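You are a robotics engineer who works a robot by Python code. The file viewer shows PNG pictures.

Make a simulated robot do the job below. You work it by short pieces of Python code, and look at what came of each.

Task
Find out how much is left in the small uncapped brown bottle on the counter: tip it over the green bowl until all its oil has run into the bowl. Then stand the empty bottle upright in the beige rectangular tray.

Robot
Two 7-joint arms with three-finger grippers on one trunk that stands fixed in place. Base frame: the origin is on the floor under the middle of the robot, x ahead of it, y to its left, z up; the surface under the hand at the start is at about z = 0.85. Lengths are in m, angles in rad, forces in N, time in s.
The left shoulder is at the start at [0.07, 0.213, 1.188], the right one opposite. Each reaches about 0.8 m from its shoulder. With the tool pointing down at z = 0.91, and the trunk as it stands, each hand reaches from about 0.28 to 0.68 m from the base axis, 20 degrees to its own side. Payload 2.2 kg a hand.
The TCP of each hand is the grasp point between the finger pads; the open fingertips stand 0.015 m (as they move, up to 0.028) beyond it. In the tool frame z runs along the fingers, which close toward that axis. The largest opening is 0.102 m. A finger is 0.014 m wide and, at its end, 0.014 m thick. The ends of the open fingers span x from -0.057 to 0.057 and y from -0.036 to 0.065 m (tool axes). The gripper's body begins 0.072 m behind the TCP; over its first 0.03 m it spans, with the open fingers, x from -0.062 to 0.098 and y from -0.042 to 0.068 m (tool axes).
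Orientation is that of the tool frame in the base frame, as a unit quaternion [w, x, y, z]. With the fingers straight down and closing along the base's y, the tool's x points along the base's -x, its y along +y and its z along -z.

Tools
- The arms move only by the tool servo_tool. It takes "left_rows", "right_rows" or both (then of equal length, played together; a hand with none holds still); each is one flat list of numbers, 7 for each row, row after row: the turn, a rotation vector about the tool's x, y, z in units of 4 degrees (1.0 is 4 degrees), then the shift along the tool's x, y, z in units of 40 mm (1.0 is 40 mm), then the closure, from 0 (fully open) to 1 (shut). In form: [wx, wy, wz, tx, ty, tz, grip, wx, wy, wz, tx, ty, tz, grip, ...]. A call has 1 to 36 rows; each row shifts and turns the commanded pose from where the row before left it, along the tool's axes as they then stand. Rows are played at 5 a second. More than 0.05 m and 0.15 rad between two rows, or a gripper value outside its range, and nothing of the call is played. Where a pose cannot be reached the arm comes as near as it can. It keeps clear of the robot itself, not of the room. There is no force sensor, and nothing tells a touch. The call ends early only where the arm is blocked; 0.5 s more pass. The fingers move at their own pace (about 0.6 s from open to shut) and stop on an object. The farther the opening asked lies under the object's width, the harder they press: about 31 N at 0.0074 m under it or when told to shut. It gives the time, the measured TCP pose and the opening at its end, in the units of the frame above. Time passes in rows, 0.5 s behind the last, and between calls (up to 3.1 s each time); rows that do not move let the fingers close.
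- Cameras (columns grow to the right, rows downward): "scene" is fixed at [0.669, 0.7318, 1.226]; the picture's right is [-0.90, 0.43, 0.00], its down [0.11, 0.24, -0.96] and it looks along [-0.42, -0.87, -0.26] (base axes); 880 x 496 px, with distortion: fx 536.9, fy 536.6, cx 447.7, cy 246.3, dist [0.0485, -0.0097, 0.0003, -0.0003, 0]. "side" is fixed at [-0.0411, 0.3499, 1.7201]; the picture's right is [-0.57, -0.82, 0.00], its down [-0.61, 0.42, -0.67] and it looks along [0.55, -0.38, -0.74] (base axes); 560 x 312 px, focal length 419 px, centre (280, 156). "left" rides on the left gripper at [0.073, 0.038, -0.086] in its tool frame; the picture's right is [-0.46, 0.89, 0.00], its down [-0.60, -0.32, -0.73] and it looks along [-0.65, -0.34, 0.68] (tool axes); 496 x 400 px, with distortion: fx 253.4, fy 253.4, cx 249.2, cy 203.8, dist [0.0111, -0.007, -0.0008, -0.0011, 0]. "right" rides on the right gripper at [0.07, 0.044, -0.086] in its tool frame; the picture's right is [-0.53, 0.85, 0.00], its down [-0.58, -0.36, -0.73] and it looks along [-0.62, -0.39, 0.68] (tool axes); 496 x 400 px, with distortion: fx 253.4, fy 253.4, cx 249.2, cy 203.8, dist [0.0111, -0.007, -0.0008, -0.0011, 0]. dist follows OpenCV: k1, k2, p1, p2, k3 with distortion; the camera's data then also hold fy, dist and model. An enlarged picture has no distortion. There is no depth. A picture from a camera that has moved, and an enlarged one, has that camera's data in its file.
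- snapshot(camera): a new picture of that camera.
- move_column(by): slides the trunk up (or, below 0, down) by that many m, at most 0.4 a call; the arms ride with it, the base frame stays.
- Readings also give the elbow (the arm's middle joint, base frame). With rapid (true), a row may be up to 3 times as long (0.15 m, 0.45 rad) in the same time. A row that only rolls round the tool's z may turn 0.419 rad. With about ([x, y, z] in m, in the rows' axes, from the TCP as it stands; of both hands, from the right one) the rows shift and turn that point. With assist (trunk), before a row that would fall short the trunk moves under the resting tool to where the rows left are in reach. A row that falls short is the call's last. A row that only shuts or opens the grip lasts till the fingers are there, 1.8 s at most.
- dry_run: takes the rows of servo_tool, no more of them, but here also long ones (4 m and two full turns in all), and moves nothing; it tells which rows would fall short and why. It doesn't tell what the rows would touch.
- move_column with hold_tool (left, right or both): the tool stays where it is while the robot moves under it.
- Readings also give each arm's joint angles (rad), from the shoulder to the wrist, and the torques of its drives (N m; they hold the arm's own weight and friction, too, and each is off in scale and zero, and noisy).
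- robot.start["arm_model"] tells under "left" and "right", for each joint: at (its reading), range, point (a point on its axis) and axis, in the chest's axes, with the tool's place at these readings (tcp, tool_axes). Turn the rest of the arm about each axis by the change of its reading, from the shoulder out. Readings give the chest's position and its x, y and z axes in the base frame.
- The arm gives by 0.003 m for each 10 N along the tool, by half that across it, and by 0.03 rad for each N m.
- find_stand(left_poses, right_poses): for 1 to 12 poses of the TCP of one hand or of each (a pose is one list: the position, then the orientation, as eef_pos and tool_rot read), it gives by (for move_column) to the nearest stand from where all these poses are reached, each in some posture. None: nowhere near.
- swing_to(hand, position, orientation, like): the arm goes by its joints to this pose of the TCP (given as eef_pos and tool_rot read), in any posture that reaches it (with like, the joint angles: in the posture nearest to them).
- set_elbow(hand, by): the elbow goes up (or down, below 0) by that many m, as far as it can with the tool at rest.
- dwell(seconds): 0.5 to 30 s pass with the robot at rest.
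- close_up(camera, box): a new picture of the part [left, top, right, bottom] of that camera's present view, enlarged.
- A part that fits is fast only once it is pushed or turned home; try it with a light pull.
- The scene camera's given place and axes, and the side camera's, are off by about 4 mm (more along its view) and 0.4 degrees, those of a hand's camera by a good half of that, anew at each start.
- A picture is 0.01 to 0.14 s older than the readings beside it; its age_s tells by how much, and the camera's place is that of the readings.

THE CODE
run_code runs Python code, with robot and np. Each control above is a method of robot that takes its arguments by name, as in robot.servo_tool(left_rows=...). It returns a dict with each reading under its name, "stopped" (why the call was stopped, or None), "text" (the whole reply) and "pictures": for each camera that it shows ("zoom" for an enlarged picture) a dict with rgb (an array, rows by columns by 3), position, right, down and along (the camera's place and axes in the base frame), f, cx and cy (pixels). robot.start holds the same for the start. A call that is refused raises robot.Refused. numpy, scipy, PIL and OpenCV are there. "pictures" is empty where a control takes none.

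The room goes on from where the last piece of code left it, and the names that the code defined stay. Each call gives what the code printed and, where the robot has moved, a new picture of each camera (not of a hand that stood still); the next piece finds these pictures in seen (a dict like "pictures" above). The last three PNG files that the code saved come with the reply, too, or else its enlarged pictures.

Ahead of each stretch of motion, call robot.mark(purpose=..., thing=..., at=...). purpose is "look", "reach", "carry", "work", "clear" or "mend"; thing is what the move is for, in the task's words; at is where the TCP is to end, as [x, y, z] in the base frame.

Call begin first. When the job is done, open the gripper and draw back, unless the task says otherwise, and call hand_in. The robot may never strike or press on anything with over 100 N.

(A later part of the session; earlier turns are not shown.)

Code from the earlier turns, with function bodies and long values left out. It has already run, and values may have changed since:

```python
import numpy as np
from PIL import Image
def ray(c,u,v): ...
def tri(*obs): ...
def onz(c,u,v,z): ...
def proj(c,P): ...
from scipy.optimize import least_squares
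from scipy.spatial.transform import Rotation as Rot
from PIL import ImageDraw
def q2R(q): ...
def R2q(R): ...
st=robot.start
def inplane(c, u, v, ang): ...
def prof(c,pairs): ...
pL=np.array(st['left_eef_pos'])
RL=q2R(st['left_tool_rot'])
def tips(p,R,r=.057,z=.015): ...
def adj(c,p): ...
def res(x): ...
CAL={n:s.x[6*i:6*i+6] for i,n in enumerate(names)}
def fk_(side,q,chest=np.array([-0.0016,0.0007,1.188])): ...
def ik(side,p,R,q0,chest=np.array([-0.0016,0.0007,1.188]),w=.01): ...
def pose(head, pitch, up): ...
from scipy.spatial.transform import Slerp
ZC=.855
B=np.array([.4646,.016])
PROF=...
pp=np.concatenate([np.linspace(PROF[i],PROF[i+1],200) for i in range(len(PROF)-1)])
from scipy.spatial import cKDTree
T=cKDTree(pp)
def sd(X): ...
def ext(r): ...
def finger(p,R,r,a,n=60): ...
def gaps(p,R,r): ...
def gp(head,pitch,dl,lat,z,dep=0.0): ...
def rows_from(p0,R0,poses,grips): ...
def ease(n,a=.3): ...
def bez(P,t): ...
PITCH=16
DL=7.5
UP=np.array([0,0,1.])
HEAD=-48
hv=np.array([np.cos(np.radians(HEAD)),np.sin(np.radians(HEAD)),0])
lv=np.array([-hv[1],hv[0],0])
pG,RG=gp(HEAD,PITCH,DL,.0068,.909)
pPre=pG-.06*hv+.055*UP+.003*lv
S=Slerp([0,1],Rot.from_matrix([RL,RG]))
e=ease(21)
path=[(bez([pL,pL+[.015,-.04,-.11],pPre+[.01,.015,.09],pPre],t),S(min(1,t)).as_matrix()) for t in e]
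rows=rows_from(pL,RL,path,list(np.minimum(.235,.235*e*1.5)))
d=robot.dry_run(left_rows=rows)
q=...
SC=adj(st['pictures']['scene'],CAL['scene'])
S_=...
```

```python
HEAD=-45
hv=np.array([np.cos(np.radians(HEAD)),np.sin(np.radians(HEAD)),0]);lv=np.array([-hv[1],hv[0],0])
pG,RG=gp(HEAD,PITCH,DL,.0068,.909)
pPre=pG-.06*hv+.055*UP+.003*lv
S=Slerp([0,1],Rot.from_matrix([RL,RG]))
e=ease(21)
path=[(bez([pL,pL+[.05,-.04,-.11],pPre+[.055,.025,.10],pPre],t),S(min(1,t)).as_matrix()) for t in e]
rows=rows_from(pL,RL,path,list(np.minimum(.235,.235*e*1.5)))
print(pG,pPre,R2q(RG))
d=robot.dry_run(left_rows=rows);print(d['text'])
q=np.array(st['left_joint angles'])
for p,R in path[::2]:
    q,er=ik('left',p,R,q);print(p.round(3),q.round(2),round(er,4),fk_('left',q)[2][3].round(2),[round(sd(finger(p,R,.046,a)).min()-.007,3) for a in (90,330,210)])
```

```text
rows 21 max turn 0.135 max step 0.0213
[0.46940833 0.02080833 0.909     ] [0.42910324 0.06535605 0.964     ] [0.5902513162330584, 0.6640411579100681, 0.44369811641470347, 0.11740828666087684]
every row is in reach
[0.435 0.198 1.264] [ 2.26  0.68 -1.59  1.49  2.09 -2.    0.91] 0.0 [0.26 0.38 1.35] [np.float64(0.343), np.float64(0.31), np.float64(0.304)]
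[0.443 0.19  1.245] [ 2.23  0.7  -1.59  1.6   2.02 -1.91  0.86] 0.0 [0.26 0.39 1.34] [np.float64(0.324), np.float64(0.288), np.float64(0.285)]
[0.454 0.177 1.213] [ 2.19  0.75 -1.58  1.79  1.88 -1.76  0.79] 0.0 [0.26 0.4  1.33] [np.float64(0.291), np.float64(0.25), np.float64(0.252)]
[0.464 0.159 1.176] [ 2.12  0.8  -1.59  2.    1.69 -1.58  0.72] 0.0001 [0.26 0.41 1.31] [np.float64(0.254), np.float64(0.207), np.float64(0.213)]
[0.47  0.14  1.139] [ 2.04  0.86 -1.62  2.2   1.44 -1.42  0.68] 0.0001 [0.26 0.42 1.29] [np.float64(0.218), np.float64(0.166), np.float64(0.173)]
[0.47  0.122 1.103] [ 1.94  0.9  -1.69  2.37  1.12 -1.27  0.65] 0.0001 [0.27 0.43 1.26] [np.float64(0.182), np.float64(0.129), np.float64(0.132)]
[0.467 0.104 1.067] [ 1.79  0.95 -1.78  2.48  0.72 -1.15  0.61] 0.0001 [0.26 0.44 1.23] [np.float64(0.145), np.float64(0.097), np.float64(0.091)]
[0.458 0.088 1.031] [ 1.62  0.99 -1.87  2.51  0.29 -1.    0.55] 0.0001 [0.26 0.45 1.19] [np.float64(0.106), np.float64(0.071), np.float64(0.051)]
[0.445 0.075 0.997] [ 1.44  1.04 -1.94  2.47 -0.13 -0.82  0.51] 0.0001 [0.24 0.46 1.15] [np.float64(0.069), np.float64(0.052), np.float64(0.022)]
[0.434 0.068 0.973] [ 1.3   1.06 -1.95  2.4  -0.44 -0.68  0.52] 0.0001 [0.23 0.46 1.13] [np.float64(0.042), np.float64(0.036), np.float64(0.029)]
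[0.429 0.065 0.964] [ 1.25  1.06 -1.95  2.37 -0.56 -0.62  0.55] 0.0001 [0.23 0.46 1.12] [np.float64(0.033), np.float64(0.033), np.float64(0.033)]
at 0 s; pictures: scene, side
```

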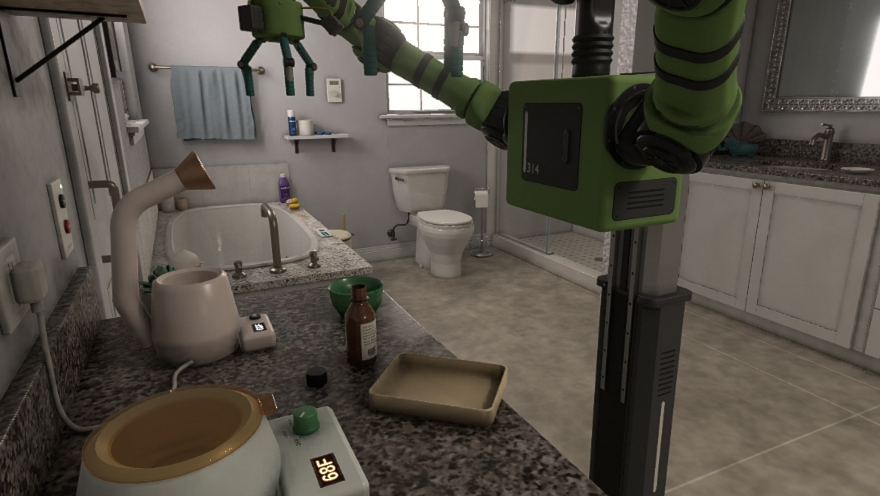

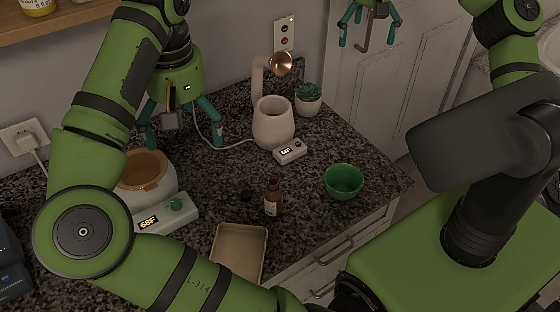

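```python
e=ease(22);er_=ease(22,.3)
n=22;t=(np.arange(n)+.5)/n
v=np.sin(np.minimum(1,np.minimum(t/.45,(1-t)/.18))*np.pi/2);er_=np.cumsum(v)/v.sum()
v=np.sin(np.minimum(1,np.minimum(t/.2,(1-t)/.55))*np.pi/2);e=np.cumsum(v)/v.sum()
path=[(bez([pL,pL+[.015,-.03,-.11],pPre+[.02,.035,.08],pPre],a),S(min(1,b)).as_matrix()) for a,b in zip(e,er_)]
rows=rows_from(pL,RL,path,list(np.minimum(.235,.235*e*1.5)))
d=robot.dry_run(left_rows=rows);print(d['text'])
q=np.array(st['left_joint angles'])
for (p,R),a in list(zip(path,e))[1::2]:
    q,er=ik('left',p,R,q);print(p.round(3),q.round(2),round(er,4),[float(round(sd(finger(p,R,.046,a)).min()-.007,3)) for a in (90,330,210)],'cam z',(p+R@[.073,.038,-.086]).round(3))
```

```text
rows 22 max turn 0.131 max step 0.0221
left hand would fall short: row 14, 15, 16, 17, 18, 19, 20, 21 (row 14: joint 4 at its end (1 is at the shoulder); short by 0.018 m and 0.14 rad; another posture of the arm reaches the last pose; with assist the robot looks for a place from which the rows are in reach)
[0.435 0.195 1.253] [ 2.24  0.69 -1.6   1.54  2.08 -1.96  0.92] 0.0 [0.332, 0.298, 0.292] cam z [0.361 0.234 1.337]
[0.439 0.183 1.217] [ 2.2   0.73 -1.6   1.71  2.   -1.84  0.91] 0.0 [0.297, 0.261, 0.256] cam z [0.362 0.228 1.296]
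[0.442 0.167 1.176] [ 2.14  0.77 -1.6   1.91  1.86 -1.69  0.89] 0.0 [0.257, 0.217, 0.214] cam z [0.363 0.221 1.246]
[0.444 0.149 1.136] [ 2.08  0.81 -1.63  2.12  1.66 -1.55  0.87] 0.0001 [0.217, 0.175, 0.171] cam z [0.365 0.215 1.196]
[0.444 0.13  1.096] [ 2.    0.83 -1.68  2.31  1.38 -1.42  0.87] 0.0001 [0.177, 0.136, 0.128] cam z [0.37  0.209 1.146]
[0.443 0.111 1.059] [ 1.89  0.84 -1.76  2.46  1.02 -1.33  0.87] 0.0001 [0.139, 0.103, 0.086] cam z [0.377 0.202 1.099]
[0.44  0.095 1.026] [ 1.75  0.85 -1.86  2.51  0.63 -1.25  0.81] 0.0294 [0.105, 0.08, 0.05] cam z [0.387 0.196 1.059]
[0.436 0.082 0.999] [ 1.59  0.9  -1.97  2.51  0.22 -1.11  0.71] 0.0465 [0.075, 0.061, 0.026] cam z [0.398 0.191 1.028]
[0.433 0.072 0.98 ] [ 1.48  0.96 -2.05  2.5  -0.17 -0.96  0.63] 0.0001 [0.053, 0.046, 0.023] cam z [0.411 0.186 1.007]
[0.43  0.067 0.968] [ 1.4   1.02 -2.08  2.42 -0.48 -0.75  0.62] 0.0001 [0.038, 0.036, 0.03] cam z [0.424 0.182 0.997]
[0.429 0.065 0.964] [ 1.37  1.04 -2.08  2.37 -0.61 -0.66  0.64] 0.0001 [0.033, 0.033, 0.033] cam z [0.43  0.18  0.995]
at 0 s; pictures: scene, side
```

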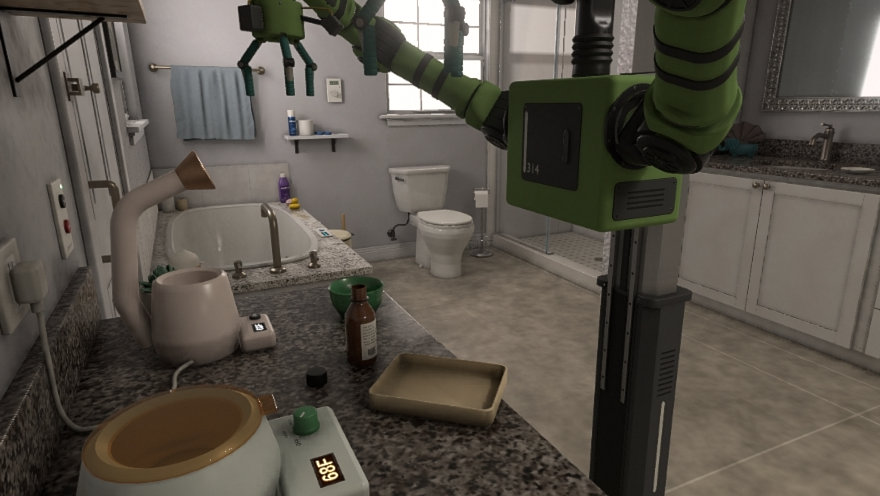

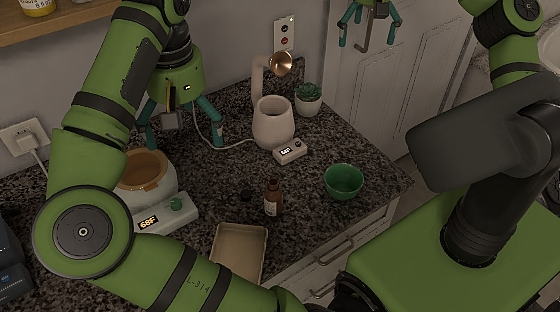

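```python
pPre=pG-.052*hv+.055*UP+.003*lv
path=[(bez([pL,pL+[.04,-.03,-.11],pPre+[.05,.035,.09],pPre],a),S(min(1,b)).as_matrix()) for a,b in zip(e,er_)]
rows=rows_from(pL,RL,path,list(np.minimum(.235,.235*e*1.5)))
d=robot.dry_run(left_rows=rows);print(d['text'])
q=np.array(st['left_joint angles']);q4=[];cl=[]
for (p,R) in path:
    q,er=ik('left',p,R,q);q4.append(q[3]);cl.append(min(sd(finger(p,R,.046,a)).min()-.007 for a in (90,330,210)))
print(max(q4),min(cl))
if 'every row is in reach' in d['text'] and min(cl)>.012:
    robot.mark(purpose='reach',thing='small uncapped brown bottle',at=[float(x) for x in pPre])
    r=robot.servo_tool(left_rows=rows);print(r['text'])
    print('err',(np.array(r['left_eef_pos'])-pPre).round(4),Rot.from_matrix(q2R(r['left_tool_rot'])@RG.T).as_rotvec().round(4))
```

```text
rows 22 max turn 0.131 max step 0.0223
every row is in reach
2.494274309214145 0.012293402881202387
t: 4.8
left_eef_pos: [0.4362, 0.0621, 0.9637]
left_tool_rot: [0.59, 0.665, 0.443, 0.118]
left_width: 0.0763
left_joint angles: [1.463, 0.99, -2.173, 2.361, -0.63, -0.7, 0.709]
left_joint torques: [9.87, 0.4, 5.4, 2.62, -1.0, -0.36, -0.03]
left_elbow: [0.2542, 0.4513, 1.15]
right_eef_pos: [0.5028, -0.24, 1.2505]
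right_tool_rot: [-0.001, 0.0, 1.0, 0.0]
right_width: 0.0995
right_joint angles: [2.18, 0.618, -1.646, 1.18, -1.199, 2.011, -2.513]
right_joint torques: [15.14, -1.45, 6.48, -2.36, 0.13, 0.15, -0.18]
right_elbow: [0.2894, -0.3644, 1.3367]
left joints allow a turn about the tool's z of: [4.014, -4.887]
trunk travel left (down, up): [-0.725, 0.215]
chest position: [-0.0008, 0.0004, 1.1872]
chest axes: [[1.0, 0.0, -0.0001], [0.0, 1.0, -0.0001], [0.0001, 0.0001, 1.0]]
err [ 0.0014  0.0024 -0.0003] [ 0.0022 -0.0012 -0.001 ]
at 5 s; pictures: scene, left, side
```

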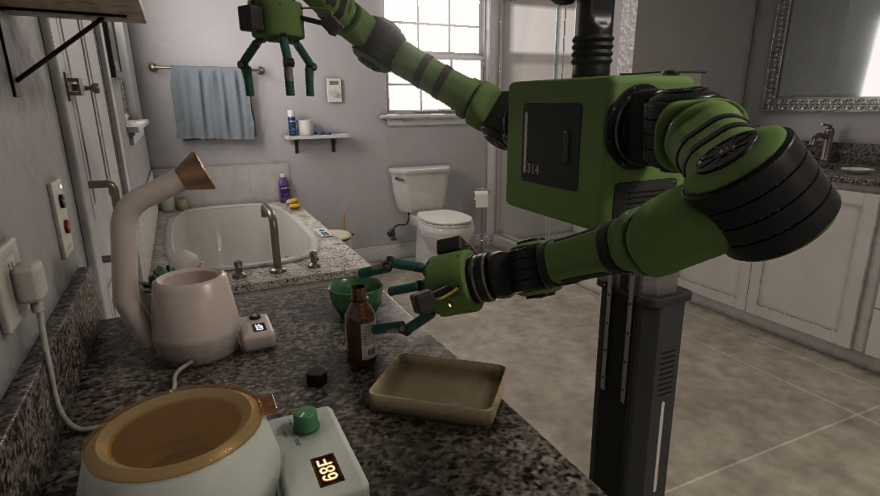

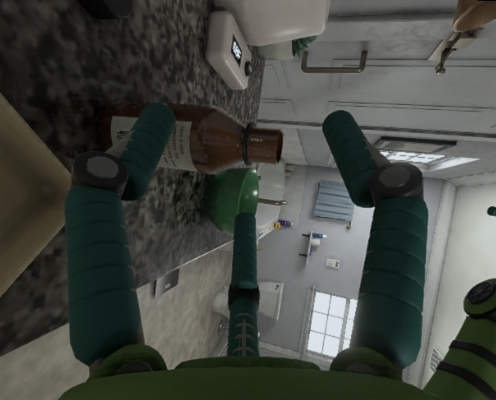

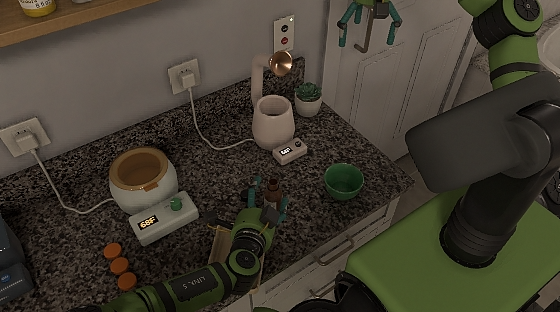

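```python
def cur(r): return np.array(r['left_eef_pos']),q2R(r['left_tool_rot'])
p,R=cur(r)
def ring(c,rad,a=UP,n=48):
    a=a/np.linalg.norm(a);u=np.cross(a,[.3,.9,.1]);u/=np.linalg.norm(u);v=np.cross(a,u);th=np.linspace(0,2*np.pi,n)
    return np.array(c)+rad*(np.outer(np.cos(th),u)+np.outer(np.sin(th),v))
def bottle_lines(base=None,a=UP):
    if base is None: base=np.r_[B,ZC]
    return [ring(base+a*h,rr,a) for h,rr in ((0,.022),(.070,.022),(.096,.0138),(.1145,.011))]
def overlay(cam,box,lines,name,cal=True,sc=1):
    z=robot.close_up(camera=cam,box=box)['pictures']['zoom'];c=adj(z,CAL[cam]) if (cal and cam!='left') else z
    im=Image.fromarray(z['rgb'].astype(np.uint8));im=im.resize((im.width*sc,im.height*sc),Image.LANCZOS);D=ImageDraw.Draw(im)
    for L in lines:
        uv=(proj(c,L)+.5)*sc-.5
        for u,v in uv: D.ellipse([u-.7,v-.7,u+.7,v+.7],fill=(255,255,0))
    im.save(name);return c
def tiprings(p,R,w):
    rr=w/2+.007
    return [ring(finger(p,R,rr,a)[-1],.007,R[:,2],16) for a in (90,330,210)]
BOWL=np.array([.417,-.165,.907])
L=bottle_lines()+tiprings(p,R,.0763)+[ring(BOWL,.0495)]
c1=overlay('scene',[315,245,445,375],L,'a.png');c2=overlay('left',[90,80,370,260],L,'b.png',sc=2);c3=overlay('side',[235,160,325,225],L,'c.png',sc=2)
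```

```text
at 5 s; pictures: a.png, b.png, c.png
```

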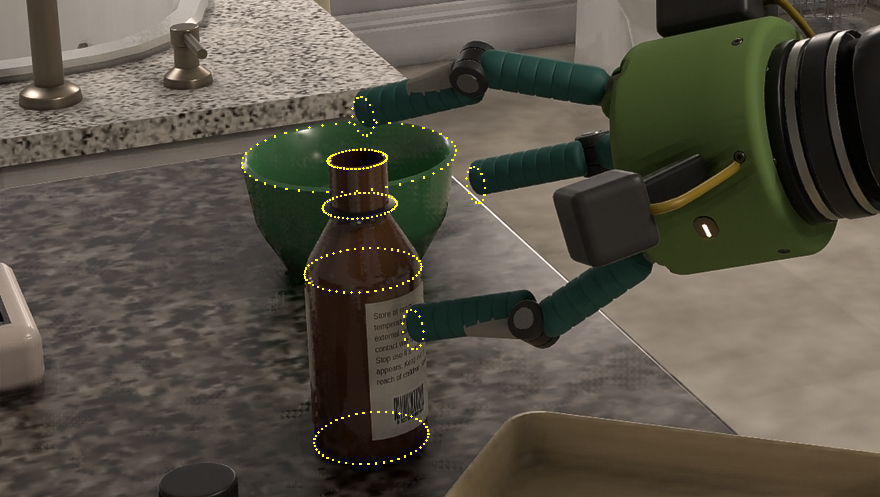

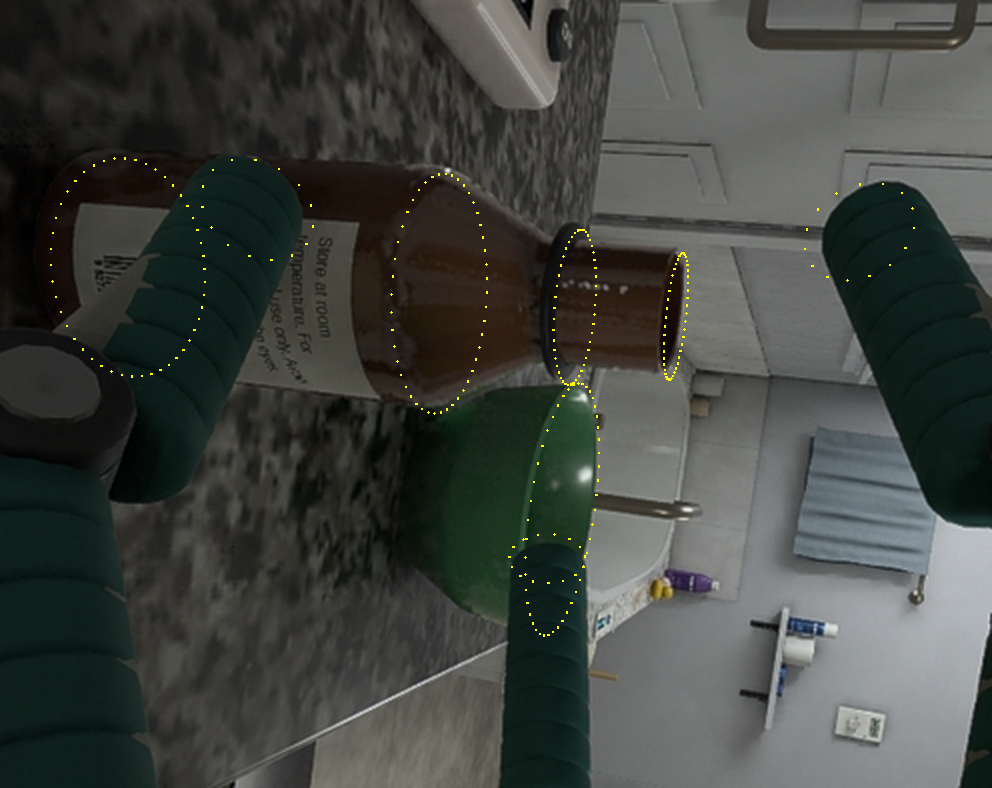

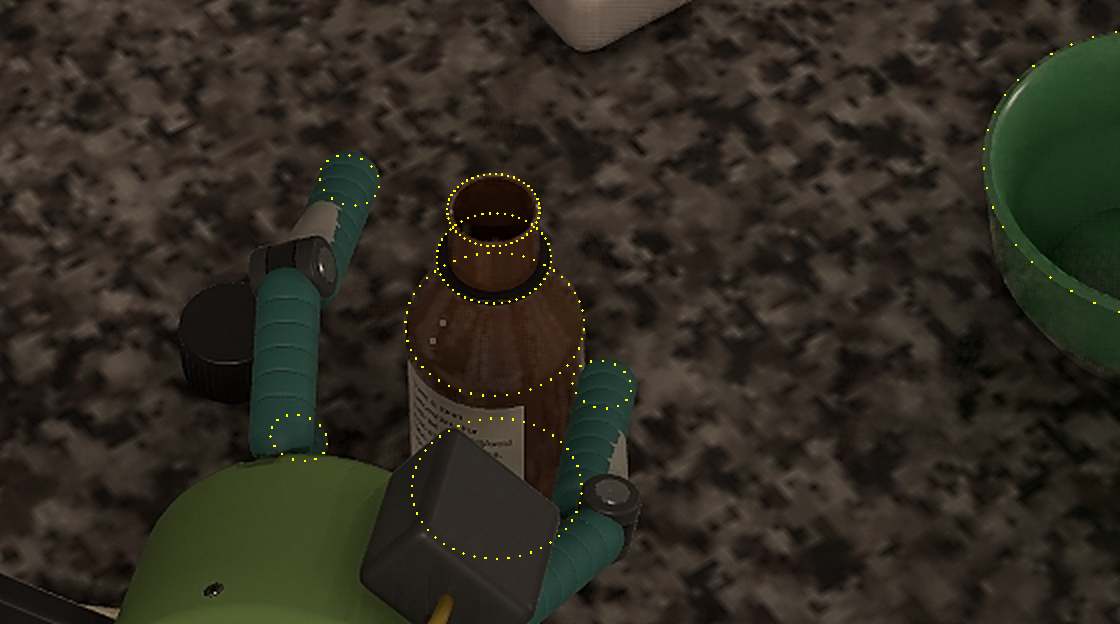

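```python
ZC=.854;PROF[:,1]-=.001;pp=np.concatenate([np.linspace(PROF[i],PROF[i+1],200) for i in range(len(PROF)-1)]);T=cKDTree(pp)
def hand_spheres(p,R,w):
    rr=w/2+.007;ex=ext(rr);P=[];N=[]
    for a in (90,330,210):
        a_=np.radians(a);u=np.array([np.cos(a_),np.sin(a_),0]);t_=np.array([-u[1],u[0],0]);Z=np.array([0,0,1.])
        for zz in np.linspace(-.031,.012,10): P.append(np.r_[u*rr+Z*(zz+ex),.007]);N.append('f%d'%a)
        K=u*(rr+.010)+Z*(-.034+ex)
        for s_ in (-.004,0,.004): P.append(np.r_[K+t_*s_,.008]);N.append('k%d'%a)
        for s_ in np.linspace(0,1,10): P.append(np.r_[K*(1-s_)+s_*(u*.036-Z*.072),.0078]);N.append('l%d'%a)
    for zz in np.linspace(-.077,-.30,24):
        for a in np.linspace(0,2*np.pi,36,endpoint=False): P.append([.039*np.cos(a),.039*np.sin(a),zz,.005]);N.append('palm')
    P.append([.079,.041,-.092,.021]);N.append('cam')
    for zz in (-.095,-.11,-.125): P.append([-.05,.029,zz,.021]);N.append('box')
    P=np.array(P,float);return p+P[:,:3]@R.T,P[:,3],np.array(N)
TC=np.array([.4007,.1574]);ta=np.array([-.753,.658]);ta/=np.linalg.norm(ta);tb=np.array([ta[1],-ta[0]])
def tray_rim(z=.878,hl=.0785,hw=.0595,rc=.011):
    P=[]
    for k,(sa,sb) in enumerate(((1,1),(-1,1),(-1,-1),(1,-1))):
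        for th in np.linspace(0,np.pi/2,8)+k*np.pi/2: P.append([sa*(hl-rc)+rc*np.cos(th),sb*(hw-rc)+rc*np.sin(th)])
    P.append(P[0]);P=np.concatenate([np.linspace(P[i],P[i+1],max(2,int(np.linalg.norm(np.subtract(P[i],P[i+1]))/.002))) for i in range(len(P)-1)])
    return np.c_[TC+np.outer(P[:,0],ta)+np.outer(P[:,1],tb),z+0*P[:,0]]
TR=tray_rim();TT=cKDTree(np.concatenate([tray_rim(z) for z in np.arange(.878,.855,-.003)]))
def clr(p,R,w,tree):
    X,rad,N=hand_spheres(p,R,w);d=tree.query(X)[0]-rad;i=d.argmin();j=(X[:,2]-rad).argmin();return round(d[i],4),str(N[i]),round(X[j,2]-rad[j],4),str(N[j])
for pitch in (16,20,22,24):
    pg,Rg=gp(HEAD,pitch,7.7,.0098,.908,.002)
    print(pitch,clr(pg,Rg,.0763,TT),clr(pg-.01*hv+.01*UP,Rg,.0763,TT),gaps(pg,Rg,.045).round(4).tolist(),gaps(pg-.003*lv,Rg,.036).round(4).tolist())
X,rad,N=hand_spheres(p,R,.0763)
cd=(p-SC['position'])
L=[TR]+[ring(x,r_,cd,14) for x,r_,n_ in zip(X,rad,N) if n_[0] in 'kcb']+[ring(p+R[:,2]*-.074,.044,R[:,2])]
c1=overlay('scene',[345,230,525,430],L,'a.png')
```

```text
16 (np.float64(0.0052), 'l330', np.float64(0.8614), 'f330') (np.float64(0.0081), 'l330', np.float64(0.8714), 'f330') [[0.0061, 0.9518, -0.0359], [0.0083, 0.8715, -0.014], [0.0058, 0.9023, -0.0226]] [[-0.0, 0.9424, -0.0335], [-0.0002, 0.8789, -0.0187], [-0.0001, 0.9036, -0.0257]]
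20 (np.float64(0.0078), 'l330', np.float64(0.8609), 'f330') (np.float64(0.0095), 'k330', np.float64(0.8709), 'f330') [[0.0062, 0.9526, -0.0382], [0.0083, 0.8709, -0.0117], [0.0058, 0.9022, -0.0218]] [[0.0003, 0.9427, -0.0351], [-0.0002, 0.8783, -0.0164], [-0.0001, 0.9037, -0.0257]]
22 (np.float64(0.0089), 'l330', np.float64(0.8607), 'f330') (np.float64(0.009), 'k330', np.float64(0.8707), 'f330') [[0.0063, 0.9532, -0.0398], [0.0083, 0.8705, -0.0101], [0.0058, 0.9023, -0.0218]] [[0.0005, 0.9429, -0.0359], [-0.0002, 0.8781, -0.0156], [-0.0001, 0.9035, -0.0249]]
24 (np.float64(0.0101), 'l330', np.float64(0.8606), 'f330') (np.float64(0.0088), 'k330', np.float64(0.8706), 'f330') [[0.0064, 0.9535, -0.0405], [0.0083, 0.8699, -0.0086], [0.0058, 0.9023, -0.0218]] [[0.0003, 0.9466, -0.0452], [-0.0002, 0.8778, -0.0148], [-0.0001, 0.9036, -0.0249]]
at 5 s; pictures: a.png
```

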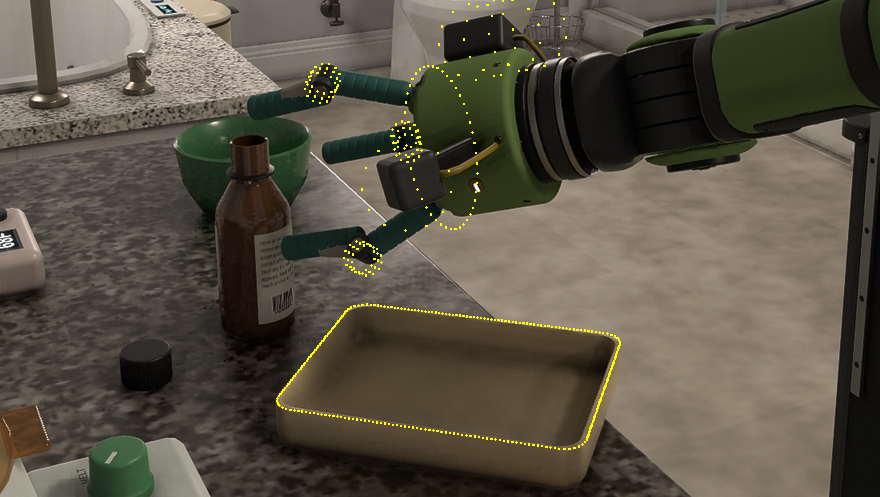

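```python
PITCH=19;DL=7.7
pG,RG=gp(HEAD,PITCH,DL,.0068,.908,.002)
p,R=cur(r);S=Slerp([0,1],Rot.from_matrix([R,RG]))
pIn=pG+.0025*lv
e=ease(9,.4)
path=[(bez([p,p+.02*hv-.015*UP,pIn-.008*hv+.014*UP,pIn],t),S(min(1,t)).as_matrix()) for t in e]
print([clr(a,b,.0763,TT)[0] for a,b in path],[gaps(a,b,.045)[:,0].min().round(4) for a,b in path])
gr=[.235]*9
for f,g in ((.3,.29),(.7,.35),(1,.40),(1,.45),(1,.51),(1,.51)):
    path.append((pIn+(pG-pIn)*f,RG));gr.append(g)
rows=rows_from(p,R,path,gr)
robot.mark(purpose='reach',thing='small uncapped brown bottle',at=[float(x) for x in pG])
r=robot.servo_tool(left_rows=rows);print(r['text'])
p,R=cur(r);print('err',(p-pG).round(4),Rot.from_matrix(R@RG.T).as_rotvec().round(4))
L=bottle_lines()+tiprings(p,R,r['left_width'])
c1=overlay('scene',[315,265,425,375],L,'a.png');c2=overlay('left',[110,100,390,300],L,'b.png',sc=2);c3=overlay('side',[235,165,325,230],L,'c.png',sc=2)
```

```text
[np.float64(0.0422), np.float64(0.0383), np.float64(0.0285), np.float64(0.0183), np.float64(0.0116), np.float64(0.0114), np.float64(0.0094), np.float64(0.0077), np.float64(0.0073)] [np.float64(0.0238), np.float64(0.0194), np.float64(0.0119), np.float64(0.0055), np.float64(0.0051), np.float64(0.0057), np.float64(0.0062), np.float64(0.0058), np.float64(0.0057)]
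rows 15 max turn 0.008 max step 0.0138
t: 13.6
left_eef_pos: [0.4689, 0.0184, 0.9078]
left_tool_rot: [0.57, 0.676, 0.453, 0.114]
left_width: 0.0524
left_joint angles: [1.353, 0.745, -2.126, 2.119, -0.595, -0.724, 0.75]
left_joint torques: [12.54, 0.06, 5.76, 2.29, -0.92, -0.54, -0.09]
left_elbow: [0.2971, 0.3999, 1.1207]
right_eef_pos: [0.5027, -0.2401, 1.2506]
right_tool_rot: [-0.001, 0.0, 1.0, 0.0]
right_width: 0.0995
right_joint angles: [2.18, 0.618, -1.646, 1.182, -1.199, 2.011, -2.513]
right_joint torques: [14.94, -1.1, 6.63, -2.2, 0.18, 0.08, -0.14]
right_elbow: [0.2894, -0.3644, 1.3367]
left joints allow a turn about the tool's z of: [4.189, -4.887]
trunk travel left (down, up): [-0.725, 0.215]
chest position: [-0.0009, 0.0003, 1.1874]
chest axes: [[1.0, 0.0, 0.0], [0.0, 1.0, 0.0], [0.0, 0.0, 1.0]]
err [-0.0019 -0.001  -0.0002] [-0.0035  0.0016  0.0036]
at 14 s; pictures: scene, left, side, a.png, b.png, c.png
```

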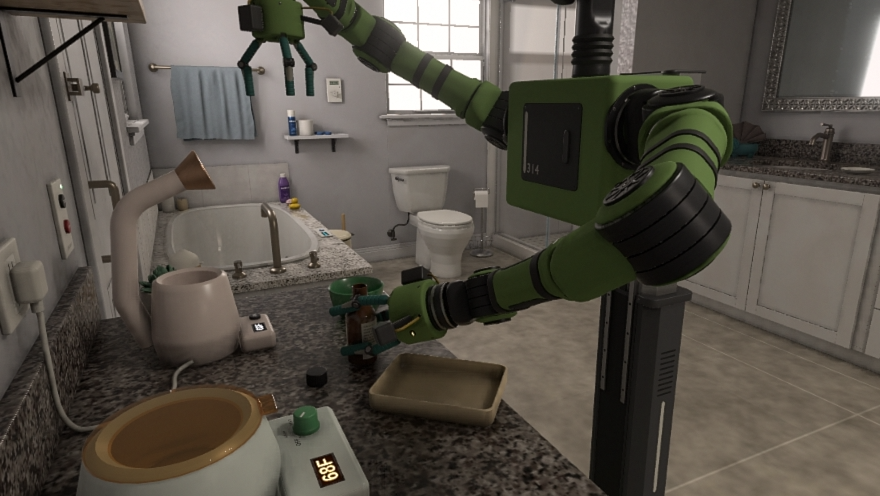

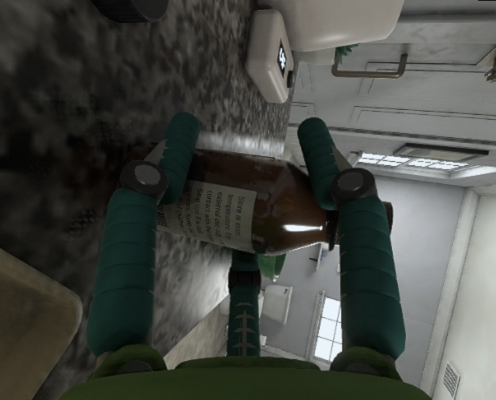

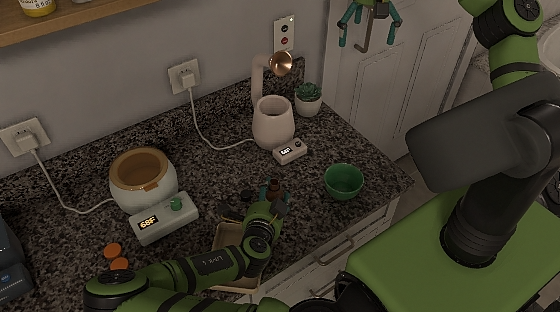

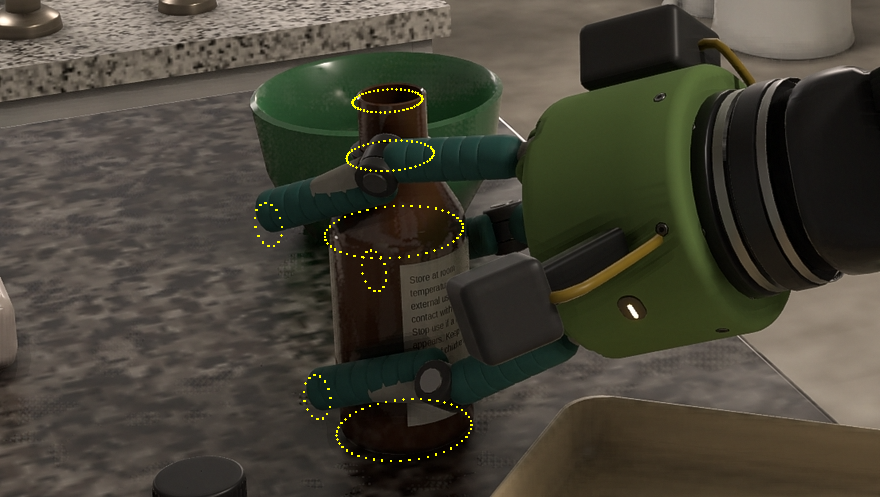

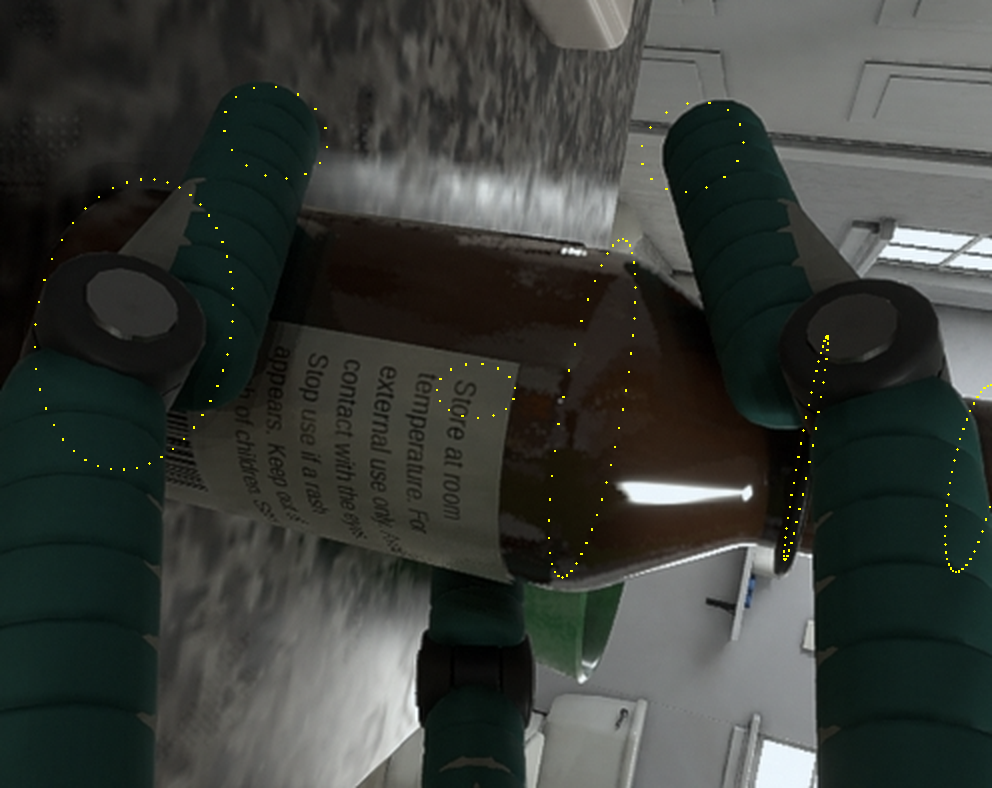

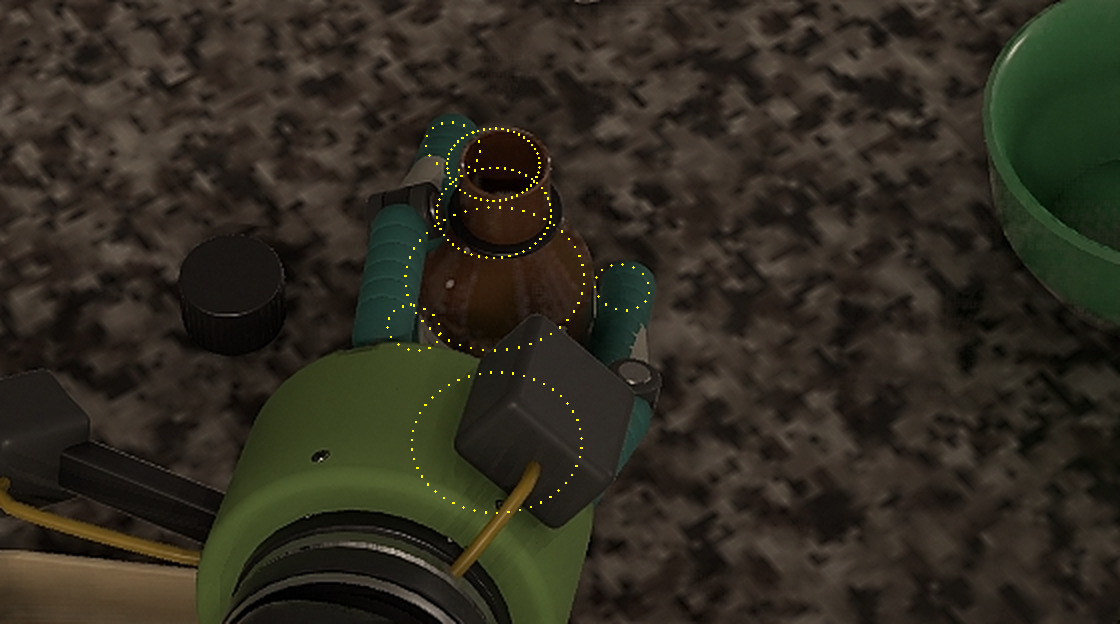

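```python
p,R=cur(r);W=r['left_width'];GRIP=.51
base0=np.r_[B-.0025*lv[:2],ZC]
bT=R.T@UP; baseT=R.T@(base0-p); mouthT=baseT+.1145*bT
print(bT,baseT,mouthT)
def bottle_spheres(p,R):
    P=[];a=R@bT;b=p+R@baseT
    for h,rr in [(h,.022) for h in np.linspace(0,.07,11)]+[(.078,.018),(.086,.014),(.096,.0138),(.105,.011),(.1145,.011)]:
        P.append(ring(b+a*h,rr,a,24))
    return np.concatenate(P)
BP=np.concatenate([ring([BOWL[0],BOWL[1],z],rr,UP,120) for z,rr in ((.907,.0495),(.907,.047),(.90,.049),(.89,.047),(.88,.043),(.87,.036),(.86,.028))]);BT=cKDTree(BP)
def ori(roll,head=None):
    f=np.clip((roll-20)/125,0,1);f=f*f*(3-2*f)*.5+f*.5
    hd=np.interp(roll,[0,50],[HEAD,-40]) if head is None else head
    return pose(hd,PITCH+(3-PITCH)*f,120-DL)@Rot.from_rotvec([0,0,np.radians(roll)]).as_matrix()
def pour_pose(roll):
    Rr=ori(roll);a=Rr@bT;tilt=np.degrees(np.arccos(a[2]));d=np.r_[a[:2],0]/np.linalg.norm(a[:2])
    dn=d*a[2]-UP*np.linalg.norm(a[:2])   # from mouth centre to its lowest point
    H=np.interp(tilt,[40,55,70,85,100,115,140],[.075,.062,.047,.034,.026,.022,.020])
    back=np.interp(tilt,[40,60,90,120,140],[.026,.018,.013,.008,.004])
    lip=BOWL+UP*H-d*back
    return lip-dn*.011-Rr@mouthT,Rr,tilt,lip
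q=np.array(r['left_joint angles'])
for roll in range(45,151,10):
    a,b,tilt,lip=pour_pose(roll);q,er=ik('left',a,b,q)
    print(roll,round(tilt),a.round(3),lip.round(3),clr(a,b,W,BT),BT.query(bottle_spheres(a,b))[0].min().round(3),q.round(2))
```

```text
[-0.36226266  0.87385322 -0.32426273] [ 0.01297582 -0.05019136  0.01615809] [-0.02850326  0.04986484 -0.02096999]
45 43 [ 0.48  -0.116  0.947] [ 0.436 -0.149  0.979] (np.float64(0.0063), 'k210', np.float64(0.9086), 'f210') 0.021 [ 1.57  0.17 -2.22  1.97 -0.25 -1.09  0.12]
55 53 [ 0.482 -0.118  0.949] [ 0.434 -0.152  0.971] (np.float64(0.0062), 'k210', np.float64(0.9072), 'f210') 0.023 [ 1.6   0.12 -2.27  1.96 -0.26 -1.13  0.03]
65 62 [ 0.483 -0.12   0.949] [ 0.431 -0.155  0.962] (np.float64(0.0067), 'k210', np.float64(0.9058), 'k210') 0.023 [ 1.64  0.07 -2.32  1.94 -0.28 -1.16 -0.06]
75 72 [ 0.484 -0.123  0.951] [ 0.43  -0.156  0.952] (np.float64(0.0105), 'k210', np.float64(0.9053), 'k210') 0.022 [ 1.67  0.02 -2.37  1.93 -0.29 -1.2  -0.16]
85 82 [ 0.483 -0.126  0.953] [ 0.429 -0.157  0.944] (np.float64(0.0146), 'k210', np.float64(0.9067), 'k210') 0.021 [ 1.7  -0.03 -2.42  1.92 -0.3  -1.24 -0.26]
95 92 [ 0.481 -0.13   0.957] [ 0.428 -0.159  0.937] (np.float64(0.0175), 'box', np.float64(0.9104), 'k210') 0.023 [ 1.73 -0.09 -2.46  1.91 -0.29 -1.29 -0.37]
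105 102 [ 0.477 -0.135  0.962] [ 0.427 -0.16   0.933] (np.float64(0.015), 'box', np.float64(0.9082), 'box') 0.025 [ 1.76 -0.15 -2.5   1.92 -0.26 -1.34 -0.48]
115 111 [ 0.471 -0.141  0.969] [ 0.425 -0.161  0.93 ] (np.float64(0.0145), 'box', np.float64(0.9066), 'box') 0.03 [ 1.8  -0.22 -2.53  1.92 -0.23 -1.4  -0.6 ]
125 121 [ 0.465 -0.147  0.975] [ 0.424 -0.162  0.929] (np.float64(0.0151), 'box', np.float64(0.9068), 'box') 0.035 [ 1.84 -0.29 -2.56  1.93 -0.19 -1.44 -0.72]
135 130 [ 0.457 -0.154  0.98 ] [ 0.423 -0.163  0.928] (np.float64(0.0166), 'box', np.float64(0.9083), 'box') 0.04 [ 1.87 -0.35 -2.57  1.94 -0.15 -1.48 -0.85]
145 139 [ 0.448 -0.161  0.984] [ 0.421 -0.164  0.927] (np.float64(0.0186), 'box', np.float64(0.9103), 'box') 0.043 [ 1.89 -0.4  -2.57  1.94 -0.11 -1.52 -1.  ]
at 14 s; pictures: none, as the robot has not moved
```

```python
def pour_pose(roll):
    Rr=ori(roll);a=Rr@bT;tilt=np.degrees(np.arccos(a[2]));d=np.r_[a[:2],0]/np.linalg.norm(a[:2])
    dn=d*a[2]-UP*np.linalg.norm(a[:2])
    H=np.interp(tilt,[40,55,70,85,100,115,140],[.088,.071,.054,.038,.028,.023,.020])
    back=np.interp(tilt,[40,60,90,120,140],[.026,.018,.013,.008,.004])
    lip=BOWL+UP*H-d*back
    return lip-dn*.011-Rr@mouthT,Rr,tilt,lip
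pE,RE,_,_=pour_pose(45)
n=16;e=ease(n,.35);path=[]
t=(np.arange(n)+.5)/n;v=np.where(t<.35,0,np.sin(np.pi*(t-.35)/.65*.92));ro=np.cumsum(v)/v.sum()*45
dR=R@ori(0).T
for a,b in zip(e,ro):
    path.append((bez([p,p+.065*UP,pE+[-.003,.07,.012],pE],a),Rot.from_rotvec(Rot.from_matrix(dR).as_rotvec()*(1-a)).as_matrix()@ori(b)))
for (a,b),c in zip(path,ro): print(round(c),a.round(3),clr(a,b,W,BT)[:2],clr(a,b,W,TT)[0],BT.query(bottle_spheres(a,b))[0].min().round(3),bottle_spheres(a,b)[:,2].min().round(3))
carry=rows_from(p,R,path,GRIP)
pp_=[pour_pose(x)[:2] for x in np.linspace(50,147,20)]
print([clr(a,b,W,BT)[0] for a,b in pp_])
print(robot.dry_run(left_rows=rows_from(p,R,path+pp_,GRIP))['text'])
```

```text
0 [0.469 0.018 0.91 ] (np.float64(0.096), 'f210') 0.0129 0.114 0.856
0 [0.469 0.018 0.916] (np.float64(0.0953), 'f210') 0.0188 0.113 0.863
0 [0.469 0.017 0.925] (np.float64(0.0942), 'f210') 0.0273 0.112 0.872
0 [0.47  0.013 0.935] (np.float64(0.0923), 'f210') 0.0375 0.109 0.882
0 [0.47  0.007 0.945] (np.float64(0.0892), 'f210') 0.048 0.103 0.891
0 [ 0.471 -0.001  0.953] (np.float64(0.0847), 'f210') 0.0576 0.096 0.899
2 [ 0.472 -0.011  0.959] (np.float64(0.0787), 'f210') 0.0652 0.088 0.904
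5 [ 0.473 -0.023  0.963] (np.float64(0.0713), 'f210') 0.0719 0.08 0.907
9 [ 0.474 -0.036  0.965] (np.float64(0.0627), 'f210') 0.079 0.071 0.907
15 [ 0.476 -0.05   0.966] (np.float64(0.0532), 'f210') 0.0865 0.063 0.907
21 [ 0.477 -0.066  0.966] (np.float64(0.0435), 'f210') 0.094 0.054 0.905
28 [ 0.478 -0.081  0.964] (np.float64(0.0346), 'f210') 0.1007 0.045 0.903
33 [ 0.479 -0.095  0.963] (np.float64(0.0275), 'f210') 0.1065 0.037 0.902
39 [ 0.479 -0.107  0.961] (np.float64(0.0226), 'f210') 0.1111 0.032 0.901
43 [ 0.48  -0.114  0.96 ] (np.float64(0.019), 'k210') 0.1141 0.029 0.9
45 [ 0.48  -0.116  0.96 ] (np.float64(0.0173), 'k210') 0.1151 0.029 0.9
rows 16 max turn 0.108 max step 0.0156
[np.float64(0.0157), np.float64(0.0147), np.float64(0.0133), np.float64(0.0127), np.float64(0.013), np.float64(0.014), np.float64(0.0153), np.float64(0.0167), np.float64(0.0183), np.float64(0.0193), np.float64(0.0172), np.float64(0.0161), np.float64(0.0156), np.float64(0.0152), np.float64(0.0152), np.float64(0.0157), np.float64(0.0163), np.float64(0.0171), np.float64(0.018), np.float64(0.0193)]
rows 36 max turn 0.108 max step 0.0156
every row is in reach
at 14 s; pictures: scene, side
```

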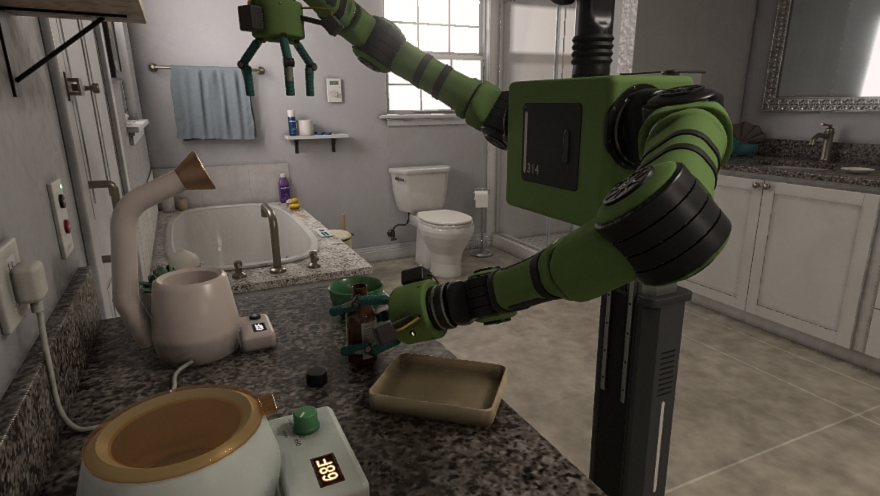

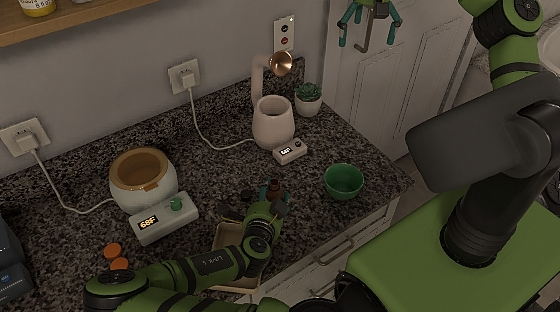

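```python
robot.mark(purpose='carry',thing='small uncapped brown bottle',at=[float(x) for x in pE])
r=robot.servo_tool(left_rows=carry);print(r['text'])
p,R=cur(r);print('err',(p-pE).round(4),Rot.from_matrix(R@RE.T).as_rotvec().round(4))
def look(r,b1=[300,225,420,335],b2=[110,100,410,340],b3=[285,130,385,205]):
    p,R=cur(r);L=bottle_lines(p+R@baseT,R@bT)+[ring(BOWL,.0495)]
    return overlay('scene',b1,L,'a.png'),overlay('left',b2,L,'b.png',sc=2),overlay('side',b3,L,'c.png',sc=2)
cs=look(r)
```

```text
t: 17.3
left_eef_pos: [0.4807, -0.1166, 0.9595]
left_tool_rot: [0.484, 0.78, 0.185, 0.352]
left_width: 0.0524
left_joint angles: [1.632, 0.141, -2.251, 1.988, -0.223, -1.103, 0.175]
left_joint torques: [14.75, -0.51, 5.85, -0.37, -1.19, -0.94, -0.1]
left_elbow: [0.3716, 0.2349, 1.189]
right_eef_pos: [0.5028, -0.2401, 1.2506]
right_tool_rot: [-0.001, 0.0, 1.0, 0.0]
right_width: 0.0995
right_joint angles: [2.175, 0.623, -1.648, 1.194, -1.199, 2.004, -2.508]
right_joint torques: [14.87, -0.67, 6.92, -1.89, 0.15, 0.09, -0.18]
right_elbow: [0.2864, -0.3659, 1.3352]
left joints allow a turn about the tool's z of: [3.665, -4.887]
trunk travel left (down, up): [-0.725, 0.215]
chest position: [-0.0002, -0.0007, 1.19]
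chest axes: [[1.0, 0.0, -0.0001], [0.0, 1.0, 0.0], [0.0001, 0.0, 1.0]]
err [ 0.001  -0.0005 -0.0001] [-0.0008 -0.0006 -0.0022]
at 17 s; pictures: scene, left, side, a.png, b.png, c.png
```

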